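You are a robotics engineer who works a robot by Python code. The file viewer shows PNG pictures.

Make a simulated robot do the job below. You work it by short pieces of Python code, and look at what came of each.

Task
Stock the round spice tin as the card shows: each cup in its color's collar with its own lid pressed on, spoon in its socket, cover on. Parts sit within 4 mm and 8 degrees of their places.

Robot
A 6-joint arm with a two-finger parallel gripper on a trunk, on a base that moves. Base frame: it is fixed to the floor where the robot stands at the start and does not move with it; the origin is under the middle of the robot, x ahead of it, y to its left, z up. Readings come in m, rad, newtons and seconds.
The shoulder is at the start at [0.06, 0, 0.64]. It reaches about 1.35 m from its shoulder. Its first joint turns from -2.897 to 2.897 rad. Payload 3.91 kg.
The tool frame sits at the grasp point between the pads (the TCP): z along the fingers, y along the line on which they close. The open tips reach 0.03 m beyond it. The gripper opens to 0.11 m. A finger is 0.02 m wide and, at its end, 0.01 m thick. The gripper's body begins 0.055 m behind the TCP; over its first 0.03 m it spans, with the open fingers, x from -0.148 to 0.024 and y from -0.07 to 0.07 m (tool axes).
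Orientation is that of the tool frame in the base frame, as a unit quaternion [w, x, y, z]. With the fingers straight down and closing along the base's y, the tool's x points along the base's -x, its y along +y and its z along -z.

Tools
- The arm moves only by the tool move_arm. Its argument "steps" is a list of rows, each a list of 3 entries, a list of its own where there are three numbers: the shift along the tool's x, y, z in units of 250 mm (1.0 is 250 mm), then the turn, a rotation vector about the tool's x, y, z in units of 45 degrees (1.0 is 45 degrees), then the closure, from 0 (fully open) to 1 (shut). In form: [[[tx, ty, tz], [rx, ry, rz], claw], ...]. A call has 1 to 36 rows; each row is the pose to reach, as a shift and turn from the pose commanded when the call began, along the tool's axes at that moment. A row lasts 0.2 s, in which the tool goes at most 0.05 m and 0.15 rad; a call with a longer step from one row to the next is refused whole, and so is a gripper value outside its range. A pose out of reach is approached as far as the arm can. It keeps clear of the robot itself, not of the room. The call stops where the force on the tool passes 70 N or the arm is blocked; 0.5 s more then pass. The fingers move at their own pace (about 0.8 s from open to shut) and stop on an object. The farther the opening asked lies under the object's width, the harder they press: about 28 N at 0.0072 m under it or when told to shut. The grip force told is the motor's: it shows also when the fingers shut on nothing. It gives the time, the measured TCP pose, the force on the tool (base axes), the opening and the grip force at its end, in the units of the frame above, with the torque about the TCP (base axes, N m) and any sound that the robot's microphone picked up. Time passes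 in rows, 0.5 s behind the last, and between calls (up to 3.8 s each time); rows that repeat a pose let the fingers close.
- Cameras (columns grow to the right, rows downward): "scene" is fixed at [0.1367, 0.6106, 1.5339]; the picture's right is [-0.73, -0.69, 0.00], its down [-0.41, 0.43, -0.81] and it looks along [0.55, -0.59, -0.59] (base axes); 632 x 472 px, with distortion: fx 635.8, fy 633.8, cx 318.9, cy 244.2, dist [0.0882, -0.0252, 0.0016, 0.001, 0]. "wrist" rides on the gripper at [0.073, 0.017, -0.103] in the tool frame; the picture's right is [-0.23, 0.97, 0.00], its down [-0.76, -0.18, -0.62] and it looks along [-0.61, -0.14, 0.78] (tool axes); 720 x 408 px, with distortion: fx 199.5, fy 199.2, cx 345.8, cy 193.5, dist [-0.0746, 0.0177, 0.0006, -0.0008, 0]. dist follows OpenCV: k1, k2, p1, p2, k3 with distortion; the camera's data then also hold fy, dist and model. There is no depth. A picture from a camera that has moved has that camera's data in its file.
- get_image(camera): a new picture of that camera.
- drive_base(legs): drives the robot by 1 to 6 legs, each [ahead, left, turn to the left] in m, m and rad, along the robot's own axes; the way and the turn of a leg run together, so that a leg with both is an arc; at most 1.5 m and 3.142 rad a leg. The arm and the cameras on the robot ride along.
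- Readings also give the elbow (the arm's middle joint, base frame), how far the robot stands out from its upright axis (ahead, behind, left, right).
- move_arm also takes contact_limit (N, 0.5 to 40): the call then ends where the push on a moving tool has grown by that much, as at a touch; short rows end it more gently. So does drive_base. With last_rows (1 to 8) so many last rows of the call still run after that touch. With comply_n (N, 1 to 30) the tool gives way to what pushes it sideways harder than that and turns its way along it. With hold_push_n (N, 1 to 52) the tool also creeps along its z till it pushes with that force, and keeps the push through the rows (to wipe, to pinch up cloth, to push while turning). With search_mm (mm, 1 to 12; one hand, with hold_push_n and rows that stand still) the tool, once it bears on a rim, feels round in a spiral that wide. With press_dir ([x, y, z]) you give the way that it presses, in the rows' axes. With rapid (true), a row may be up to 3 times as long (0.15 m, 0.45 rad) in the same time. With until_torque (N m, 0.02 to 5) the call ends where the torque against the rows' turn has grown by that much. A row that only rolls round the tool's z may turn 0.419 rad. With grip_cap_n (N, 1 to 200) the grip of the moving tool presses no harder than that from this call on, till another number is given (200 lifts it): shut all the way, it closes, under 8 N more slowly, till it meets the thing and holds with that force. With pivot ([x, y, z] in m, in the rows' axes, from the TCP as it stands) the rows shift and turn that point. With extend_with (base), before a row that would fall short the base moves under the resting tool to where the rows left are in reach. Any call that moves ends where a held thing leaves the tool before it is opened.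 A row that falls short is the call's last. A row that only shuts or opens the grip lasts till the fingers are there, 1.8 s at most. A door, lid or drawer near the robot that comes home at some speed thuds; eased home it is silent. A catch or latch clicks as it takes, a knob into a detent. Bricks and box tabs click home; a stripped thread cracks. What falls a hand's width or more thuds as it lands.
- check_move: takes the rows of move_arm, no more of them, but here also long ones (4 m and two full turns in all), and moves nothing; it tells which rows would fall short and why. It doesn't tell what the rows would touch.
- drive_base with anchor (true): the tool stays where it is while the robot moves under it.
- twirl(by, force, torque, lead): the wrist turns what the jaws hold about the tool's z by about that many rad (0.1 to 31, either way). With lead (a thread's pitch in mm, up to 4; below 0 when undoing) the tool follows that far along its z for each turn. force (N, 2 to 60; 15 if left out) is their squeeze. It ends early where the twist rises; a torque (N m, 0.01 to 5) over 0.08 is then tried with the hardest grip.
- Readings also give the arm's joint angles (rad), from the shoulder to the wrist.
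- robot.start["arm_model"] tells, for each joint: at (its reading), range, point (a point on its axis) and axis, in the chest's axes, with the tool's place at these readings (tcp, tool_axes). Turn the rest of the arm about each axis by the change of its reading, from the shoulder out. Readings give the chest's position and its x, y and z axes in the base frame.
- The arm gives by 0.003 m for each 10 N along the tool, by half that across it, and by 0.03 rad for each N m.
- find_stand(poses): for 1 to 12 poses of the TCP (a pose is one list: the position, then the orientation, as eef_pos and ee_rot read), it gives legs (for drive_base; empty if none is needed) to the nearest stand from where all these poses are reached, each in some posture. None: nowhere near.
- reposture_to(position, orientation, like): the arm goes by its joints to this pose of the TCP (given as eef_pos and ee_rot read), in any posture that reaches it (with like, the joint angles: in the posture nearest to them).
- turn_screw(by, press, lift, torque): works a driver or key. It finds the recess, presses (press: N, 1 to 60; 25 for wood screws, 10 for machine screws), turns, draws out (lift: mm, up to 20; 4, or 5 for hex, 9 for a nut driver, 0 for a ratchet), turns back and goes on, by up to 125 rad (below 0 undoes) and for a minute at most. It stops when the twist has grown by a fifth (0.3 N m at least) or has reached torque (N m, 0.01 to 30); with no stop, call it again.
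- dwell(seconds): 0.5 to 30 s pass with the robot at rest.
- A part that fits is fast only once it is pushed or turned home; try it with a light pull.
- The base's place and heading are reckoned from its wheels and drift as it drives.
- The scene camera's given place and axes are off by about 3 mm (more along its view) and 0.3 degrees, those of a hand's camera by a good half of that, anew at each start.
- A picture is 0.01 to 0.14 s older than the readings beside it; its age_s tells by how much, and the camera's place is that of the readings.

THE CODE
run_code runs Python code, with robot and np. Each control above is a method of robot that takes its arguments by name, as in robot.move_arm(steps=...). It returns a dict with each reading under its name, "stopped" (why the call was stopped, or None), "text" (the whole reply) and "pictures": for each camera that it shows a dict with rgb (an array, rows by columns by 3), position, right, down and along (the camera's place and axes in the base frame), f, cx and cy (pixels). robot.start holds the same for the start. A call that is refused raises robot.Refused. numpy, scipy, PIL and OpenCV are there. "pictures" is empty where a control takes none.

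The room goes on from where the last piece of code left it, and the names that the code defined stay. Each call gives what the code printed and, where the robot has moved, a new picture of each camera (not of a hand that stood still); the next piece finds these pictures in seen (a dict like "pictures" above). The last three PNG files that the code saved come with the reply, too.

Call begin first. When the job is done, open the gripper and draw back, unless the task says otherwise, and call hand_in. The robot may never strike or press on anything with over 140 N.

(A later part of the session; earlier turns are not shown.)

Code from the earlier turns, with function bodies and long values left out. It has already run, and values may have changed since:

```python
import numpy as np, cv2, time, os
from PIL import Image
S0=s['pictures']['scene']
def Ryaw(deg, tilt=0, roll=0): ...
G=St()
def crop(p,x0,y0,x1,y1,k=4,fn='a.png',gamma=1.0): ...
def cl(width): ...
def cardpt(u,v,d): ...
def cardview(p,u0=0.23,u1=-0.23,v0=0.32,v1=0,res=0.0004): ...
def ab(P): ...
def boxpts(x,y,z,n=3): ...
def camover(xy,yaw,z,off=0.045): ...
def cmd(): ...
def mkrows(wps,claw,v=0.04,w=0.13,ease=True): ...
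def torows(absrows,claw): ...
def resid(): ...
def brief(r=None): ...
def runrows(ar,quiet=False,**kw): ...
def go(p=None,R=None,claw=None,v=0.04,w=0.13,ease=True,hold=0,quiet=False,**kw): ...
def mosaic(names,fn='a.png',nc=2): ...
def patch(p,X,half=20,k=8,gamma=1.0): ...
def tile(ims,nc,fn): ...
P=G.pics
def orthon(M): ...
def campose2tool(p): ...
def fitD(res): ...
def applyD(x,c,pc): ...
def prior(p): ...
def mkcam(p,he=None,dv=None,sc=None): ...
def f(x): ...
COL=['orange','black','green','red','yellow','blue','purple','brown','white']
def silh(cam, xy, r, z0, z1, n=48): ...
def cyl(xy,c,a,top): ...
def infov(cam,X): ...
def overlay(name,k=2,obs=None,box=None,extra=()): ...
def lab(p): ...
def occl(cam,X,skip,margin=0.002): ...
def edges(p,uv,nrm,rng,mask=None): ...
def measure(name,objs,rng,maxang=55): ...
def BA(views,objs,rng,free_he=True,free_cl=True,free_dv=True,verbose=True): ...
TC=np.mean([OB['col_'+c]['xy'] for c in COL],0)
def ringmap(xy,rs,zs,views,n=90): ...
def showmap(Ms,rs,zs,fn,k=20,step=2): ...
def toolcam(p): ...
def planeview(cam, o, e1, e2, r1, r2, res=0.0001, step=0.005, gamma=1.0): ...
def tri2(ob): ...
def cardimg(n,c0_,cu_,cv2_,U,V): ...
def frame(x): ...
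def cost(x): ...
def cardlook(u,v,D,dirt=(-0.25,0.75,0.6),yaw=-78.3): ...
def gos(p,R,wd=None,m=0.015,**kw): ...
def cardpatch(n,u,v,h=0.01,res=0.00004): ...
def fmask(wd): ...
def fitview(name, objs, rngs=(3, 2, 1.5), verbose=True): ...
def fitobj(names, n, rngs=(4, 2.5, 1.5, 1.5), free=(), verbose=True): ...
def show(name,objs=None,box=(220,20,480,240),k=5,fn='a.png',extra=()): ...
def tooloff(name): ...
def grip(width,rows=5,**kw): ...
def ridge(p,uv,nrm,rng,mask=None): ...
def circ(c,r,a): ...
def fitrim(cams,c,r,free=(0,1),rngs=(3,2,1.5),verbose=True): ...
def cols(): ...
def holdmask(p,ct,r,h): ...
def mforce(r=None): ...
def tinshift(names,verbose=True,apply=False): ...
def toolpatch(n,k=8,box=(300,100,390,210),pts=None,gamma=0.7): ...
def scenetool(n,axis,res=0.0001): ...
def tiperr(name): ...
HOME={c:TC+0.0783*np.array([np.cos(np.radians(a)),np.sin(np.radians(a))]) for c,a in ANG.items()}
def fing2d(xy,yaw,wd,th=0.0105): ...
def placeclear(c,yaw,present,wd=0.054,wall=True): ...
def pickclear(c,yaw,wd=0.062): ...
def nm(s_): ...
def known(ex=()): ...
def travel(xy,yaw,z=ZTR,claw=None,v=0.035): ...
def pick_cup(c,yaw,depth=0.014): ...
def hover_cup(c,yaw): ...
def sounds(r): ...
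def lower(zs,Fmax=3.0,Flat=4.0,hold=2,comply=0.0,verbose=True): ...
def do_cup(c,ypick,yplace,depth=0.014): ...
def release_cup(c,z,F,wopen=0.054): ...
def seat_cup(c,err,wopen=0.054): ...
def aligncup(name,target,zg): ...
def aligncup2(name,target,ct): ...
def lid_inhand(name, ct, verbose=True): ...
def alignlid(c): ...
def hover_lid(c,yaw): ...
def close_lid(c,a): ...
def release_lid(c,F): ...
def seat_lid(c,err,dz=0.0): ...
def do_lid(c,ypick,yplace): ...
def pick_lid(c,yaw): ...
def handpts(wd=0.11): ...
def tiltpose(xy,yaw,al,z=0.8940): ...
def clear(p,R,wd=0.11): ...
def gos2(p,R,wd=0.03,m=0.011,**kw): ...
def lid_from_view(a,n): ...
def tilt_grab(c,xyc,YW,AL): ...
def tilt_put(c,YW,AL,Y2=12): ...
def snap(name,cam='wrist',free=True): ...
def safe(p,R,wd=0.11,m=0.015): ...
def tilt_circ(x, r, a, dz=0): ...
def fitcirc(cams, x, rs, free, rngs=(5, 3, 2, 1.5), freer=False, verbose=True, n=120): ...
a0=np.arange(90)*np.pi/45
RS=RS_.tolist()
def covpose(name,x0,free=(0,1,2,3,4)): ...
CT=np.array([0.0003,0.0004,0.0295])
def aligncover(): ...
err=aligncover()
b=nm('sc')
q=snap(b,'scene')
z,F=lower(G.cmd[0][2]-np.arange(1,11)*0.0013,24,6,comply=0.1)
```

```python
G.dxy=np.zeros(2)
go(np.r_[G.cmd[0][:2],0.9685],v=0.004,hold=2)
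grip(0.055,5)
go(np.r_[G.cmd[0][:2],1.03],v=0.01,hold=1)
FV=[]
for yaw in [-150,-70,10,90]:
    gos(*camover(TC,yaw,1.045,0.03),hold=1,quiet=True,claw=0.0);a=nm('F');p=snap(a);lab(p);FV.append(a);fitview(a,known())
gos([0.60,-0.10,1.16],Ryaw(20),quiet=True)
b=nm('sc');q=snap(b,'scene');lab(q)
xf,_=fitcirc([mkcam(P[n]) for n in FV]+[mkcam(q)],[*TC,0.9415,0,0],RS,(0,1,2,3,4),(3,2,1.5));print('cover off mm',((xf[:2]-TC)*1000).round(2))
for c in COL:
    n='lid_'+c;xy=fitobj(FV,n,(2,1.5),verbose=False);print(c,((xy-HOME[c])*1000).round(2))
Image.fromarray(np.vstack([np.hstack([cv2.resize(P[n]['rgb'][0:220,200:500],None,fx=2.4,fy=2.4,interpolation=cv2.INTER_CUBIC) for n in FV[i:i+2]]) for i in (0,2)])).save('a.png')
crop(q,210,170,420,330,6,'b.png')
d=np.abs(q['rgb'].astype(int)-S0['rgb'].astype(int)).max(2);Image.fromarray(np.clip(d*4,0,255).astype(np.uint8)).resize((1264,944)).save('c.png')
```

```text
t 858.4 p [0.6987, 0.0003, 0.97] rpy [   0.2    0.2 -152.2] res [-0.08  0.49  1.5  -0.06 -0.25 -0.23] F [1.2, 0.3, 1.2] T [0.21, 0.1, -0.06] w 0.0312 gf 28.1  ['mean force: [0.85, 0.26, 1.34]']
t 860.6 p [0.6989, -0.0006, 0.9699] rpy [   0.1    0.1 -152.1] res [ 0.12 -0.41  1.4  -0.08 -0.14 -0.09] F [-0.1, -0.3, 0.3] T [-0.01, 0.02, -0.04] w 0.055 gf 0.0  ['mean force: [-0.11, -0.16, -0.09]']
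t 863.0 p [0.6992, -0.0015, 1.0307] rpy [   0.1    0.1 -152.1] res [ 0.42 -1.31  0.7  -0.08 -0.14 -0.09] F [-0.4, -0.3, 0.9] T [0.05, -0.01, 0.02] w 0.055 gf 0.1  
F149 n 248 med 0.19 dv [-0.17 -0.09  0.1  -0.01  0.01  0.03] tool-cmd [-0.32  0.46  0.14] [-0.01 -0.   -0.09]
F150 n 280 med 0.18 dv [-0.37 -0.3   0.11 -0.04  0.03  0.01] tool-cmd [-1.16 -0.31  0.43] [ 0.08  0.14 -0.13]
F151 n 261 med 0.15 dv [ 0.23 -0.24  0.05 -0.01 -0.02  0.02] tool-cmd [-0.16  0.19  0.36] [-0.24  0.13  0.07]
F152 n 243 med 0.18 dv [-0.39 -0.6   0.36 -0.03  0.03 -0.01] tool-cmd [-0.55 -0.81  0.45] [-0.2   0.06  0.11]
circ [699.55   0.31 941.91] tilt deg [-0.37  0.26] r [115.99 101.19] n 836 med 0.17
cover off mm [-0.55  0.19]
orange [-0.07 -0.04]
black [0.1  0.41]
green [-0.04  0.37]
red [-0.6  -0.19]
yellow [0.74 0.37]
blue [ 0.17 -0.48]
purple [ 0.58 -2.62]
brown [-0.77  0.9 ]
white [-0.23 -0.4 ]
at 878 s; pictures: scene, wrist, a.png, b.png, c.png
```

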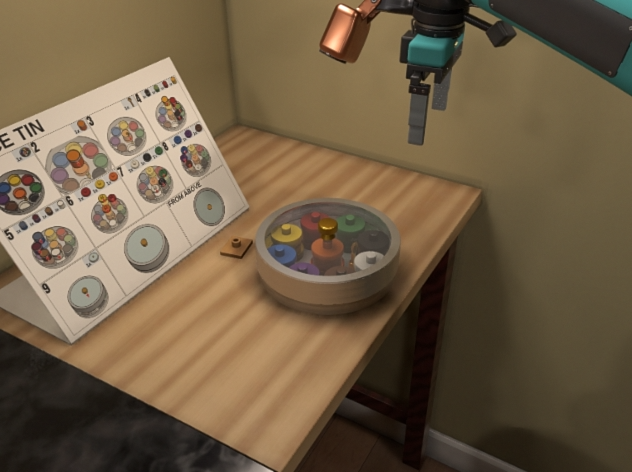

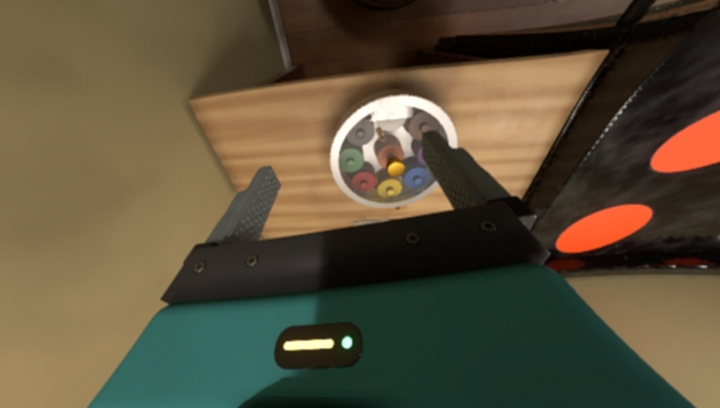

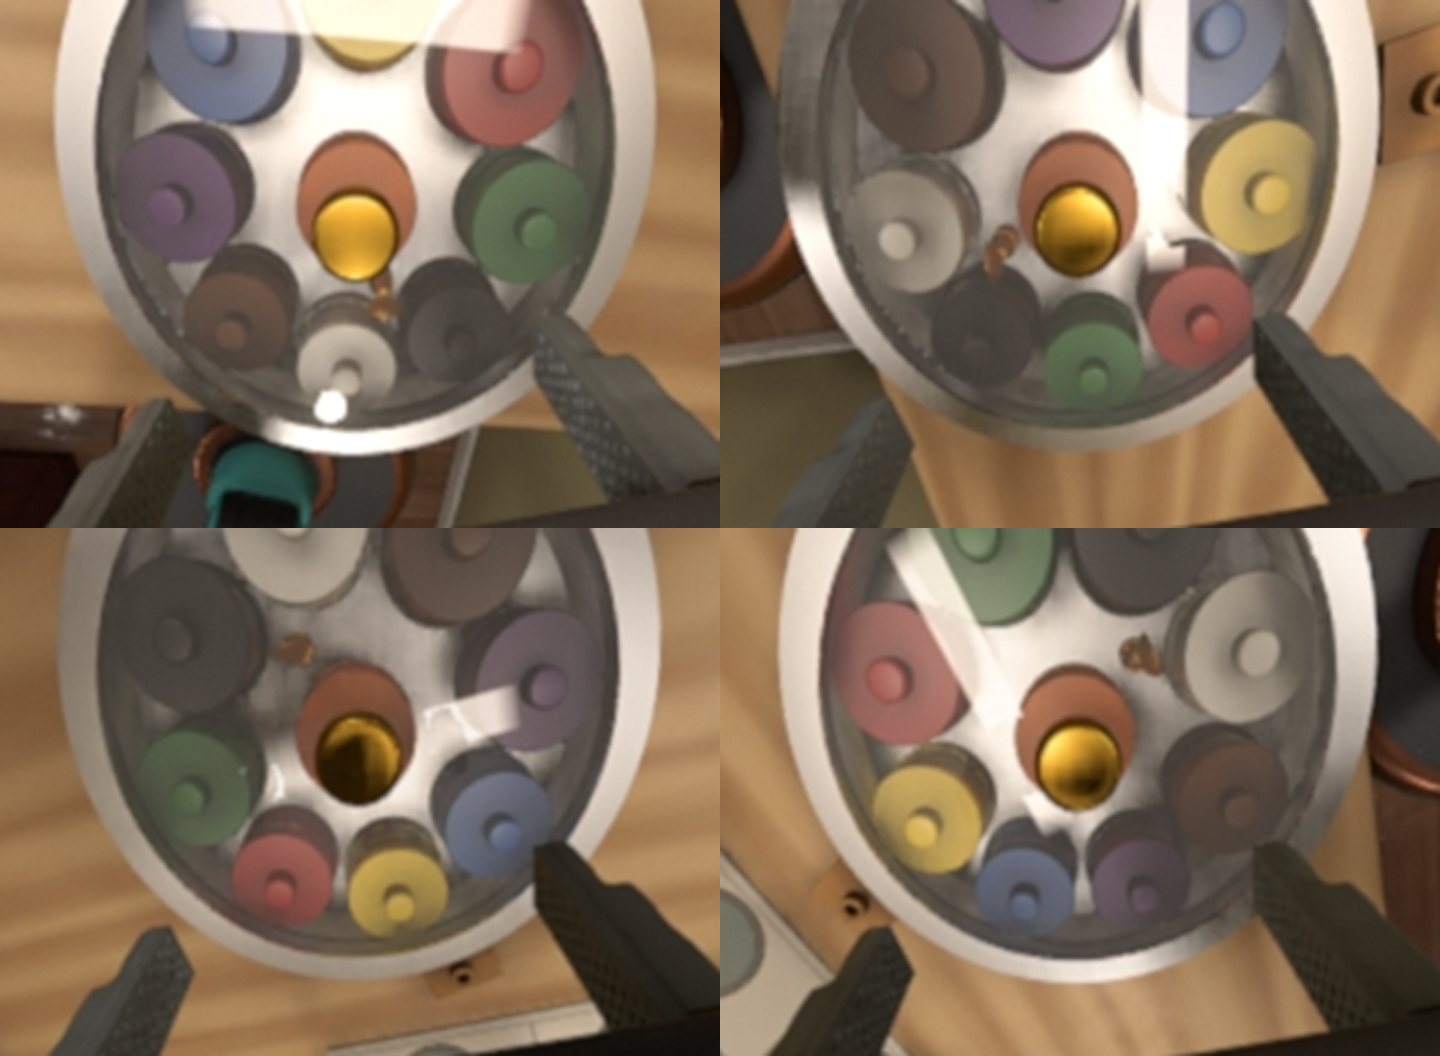

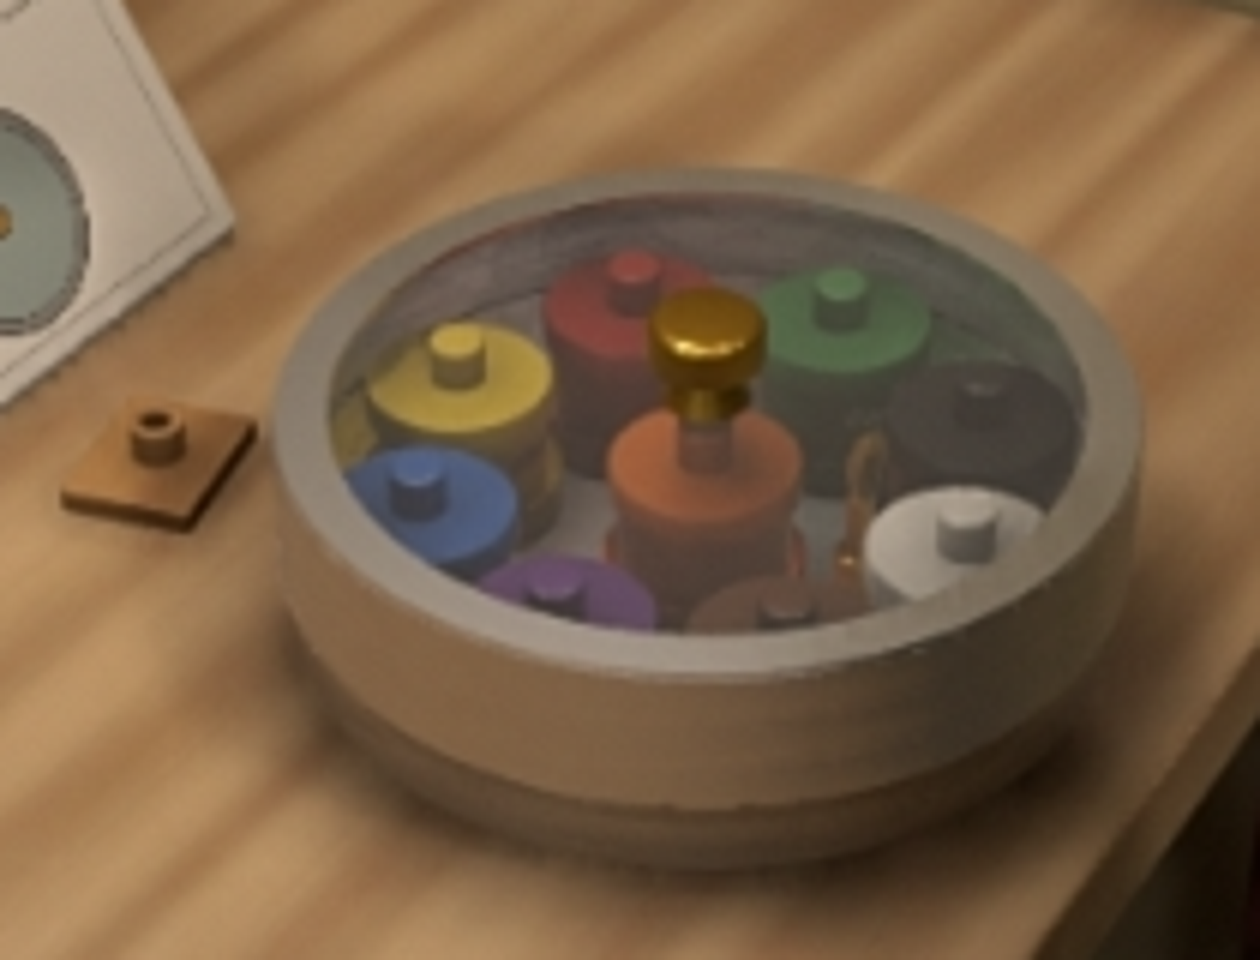

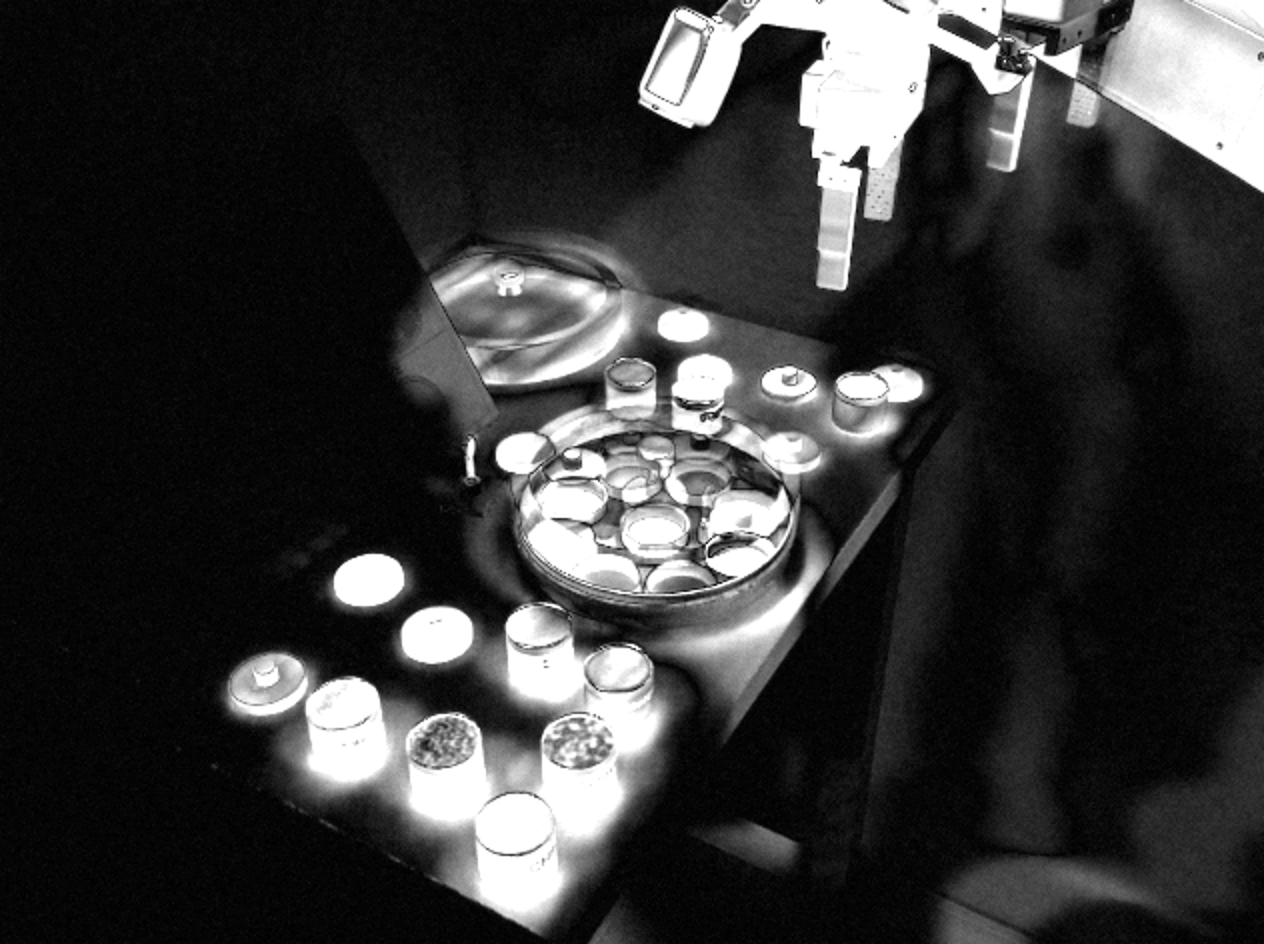

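```python
ims=[]
for n in ['sc132',b]:
    ims.append(planeview(mkcam(P[n]),np.r_[HOME['purple'],0.9325],[0,-1,0],[-1,0,0],(-0.03,0.03),(-0.03,0.03),0.00013,gamma=0.7))
for n in ['T131',FV[0],'T128',FV[2]]:
    ims.append(planeview(mkcam(P[n]),np.r_[HOME['purple'],0.921],[0,-1,0],[-1,0,0],(-0.03,0.03),(-0.03,0.03),0.00013,gamma=0.7))
tile([ims[i] for i in (0,2,4,1,3,5)],3,'a.png');brief()
```

```text
t 878.4 p [0.5999, -0.1007, 1.1589] rpy [ 0.3 -0.2 20.1] res [-0.1  -0.7  -1.1   0.36 -0.05  0.15] F [-0.3, -0.5, -0.4] T [-0.04, -0.03, -0.03] w 0.1098 gf 0.0
at 878 s; pictures: a.png
```

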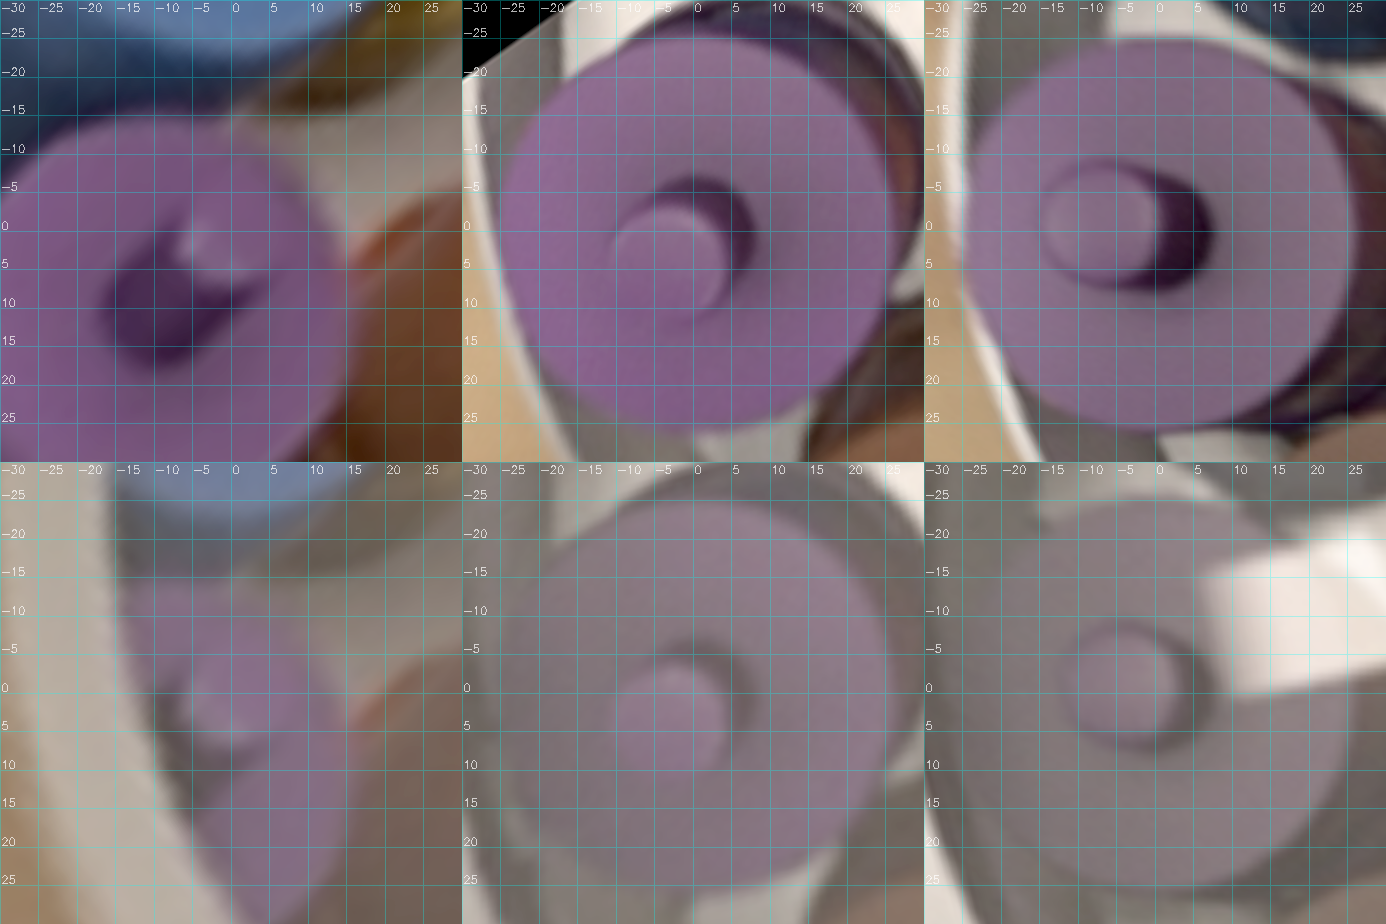

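Request:
hand_in()

```text
Handed in.
```

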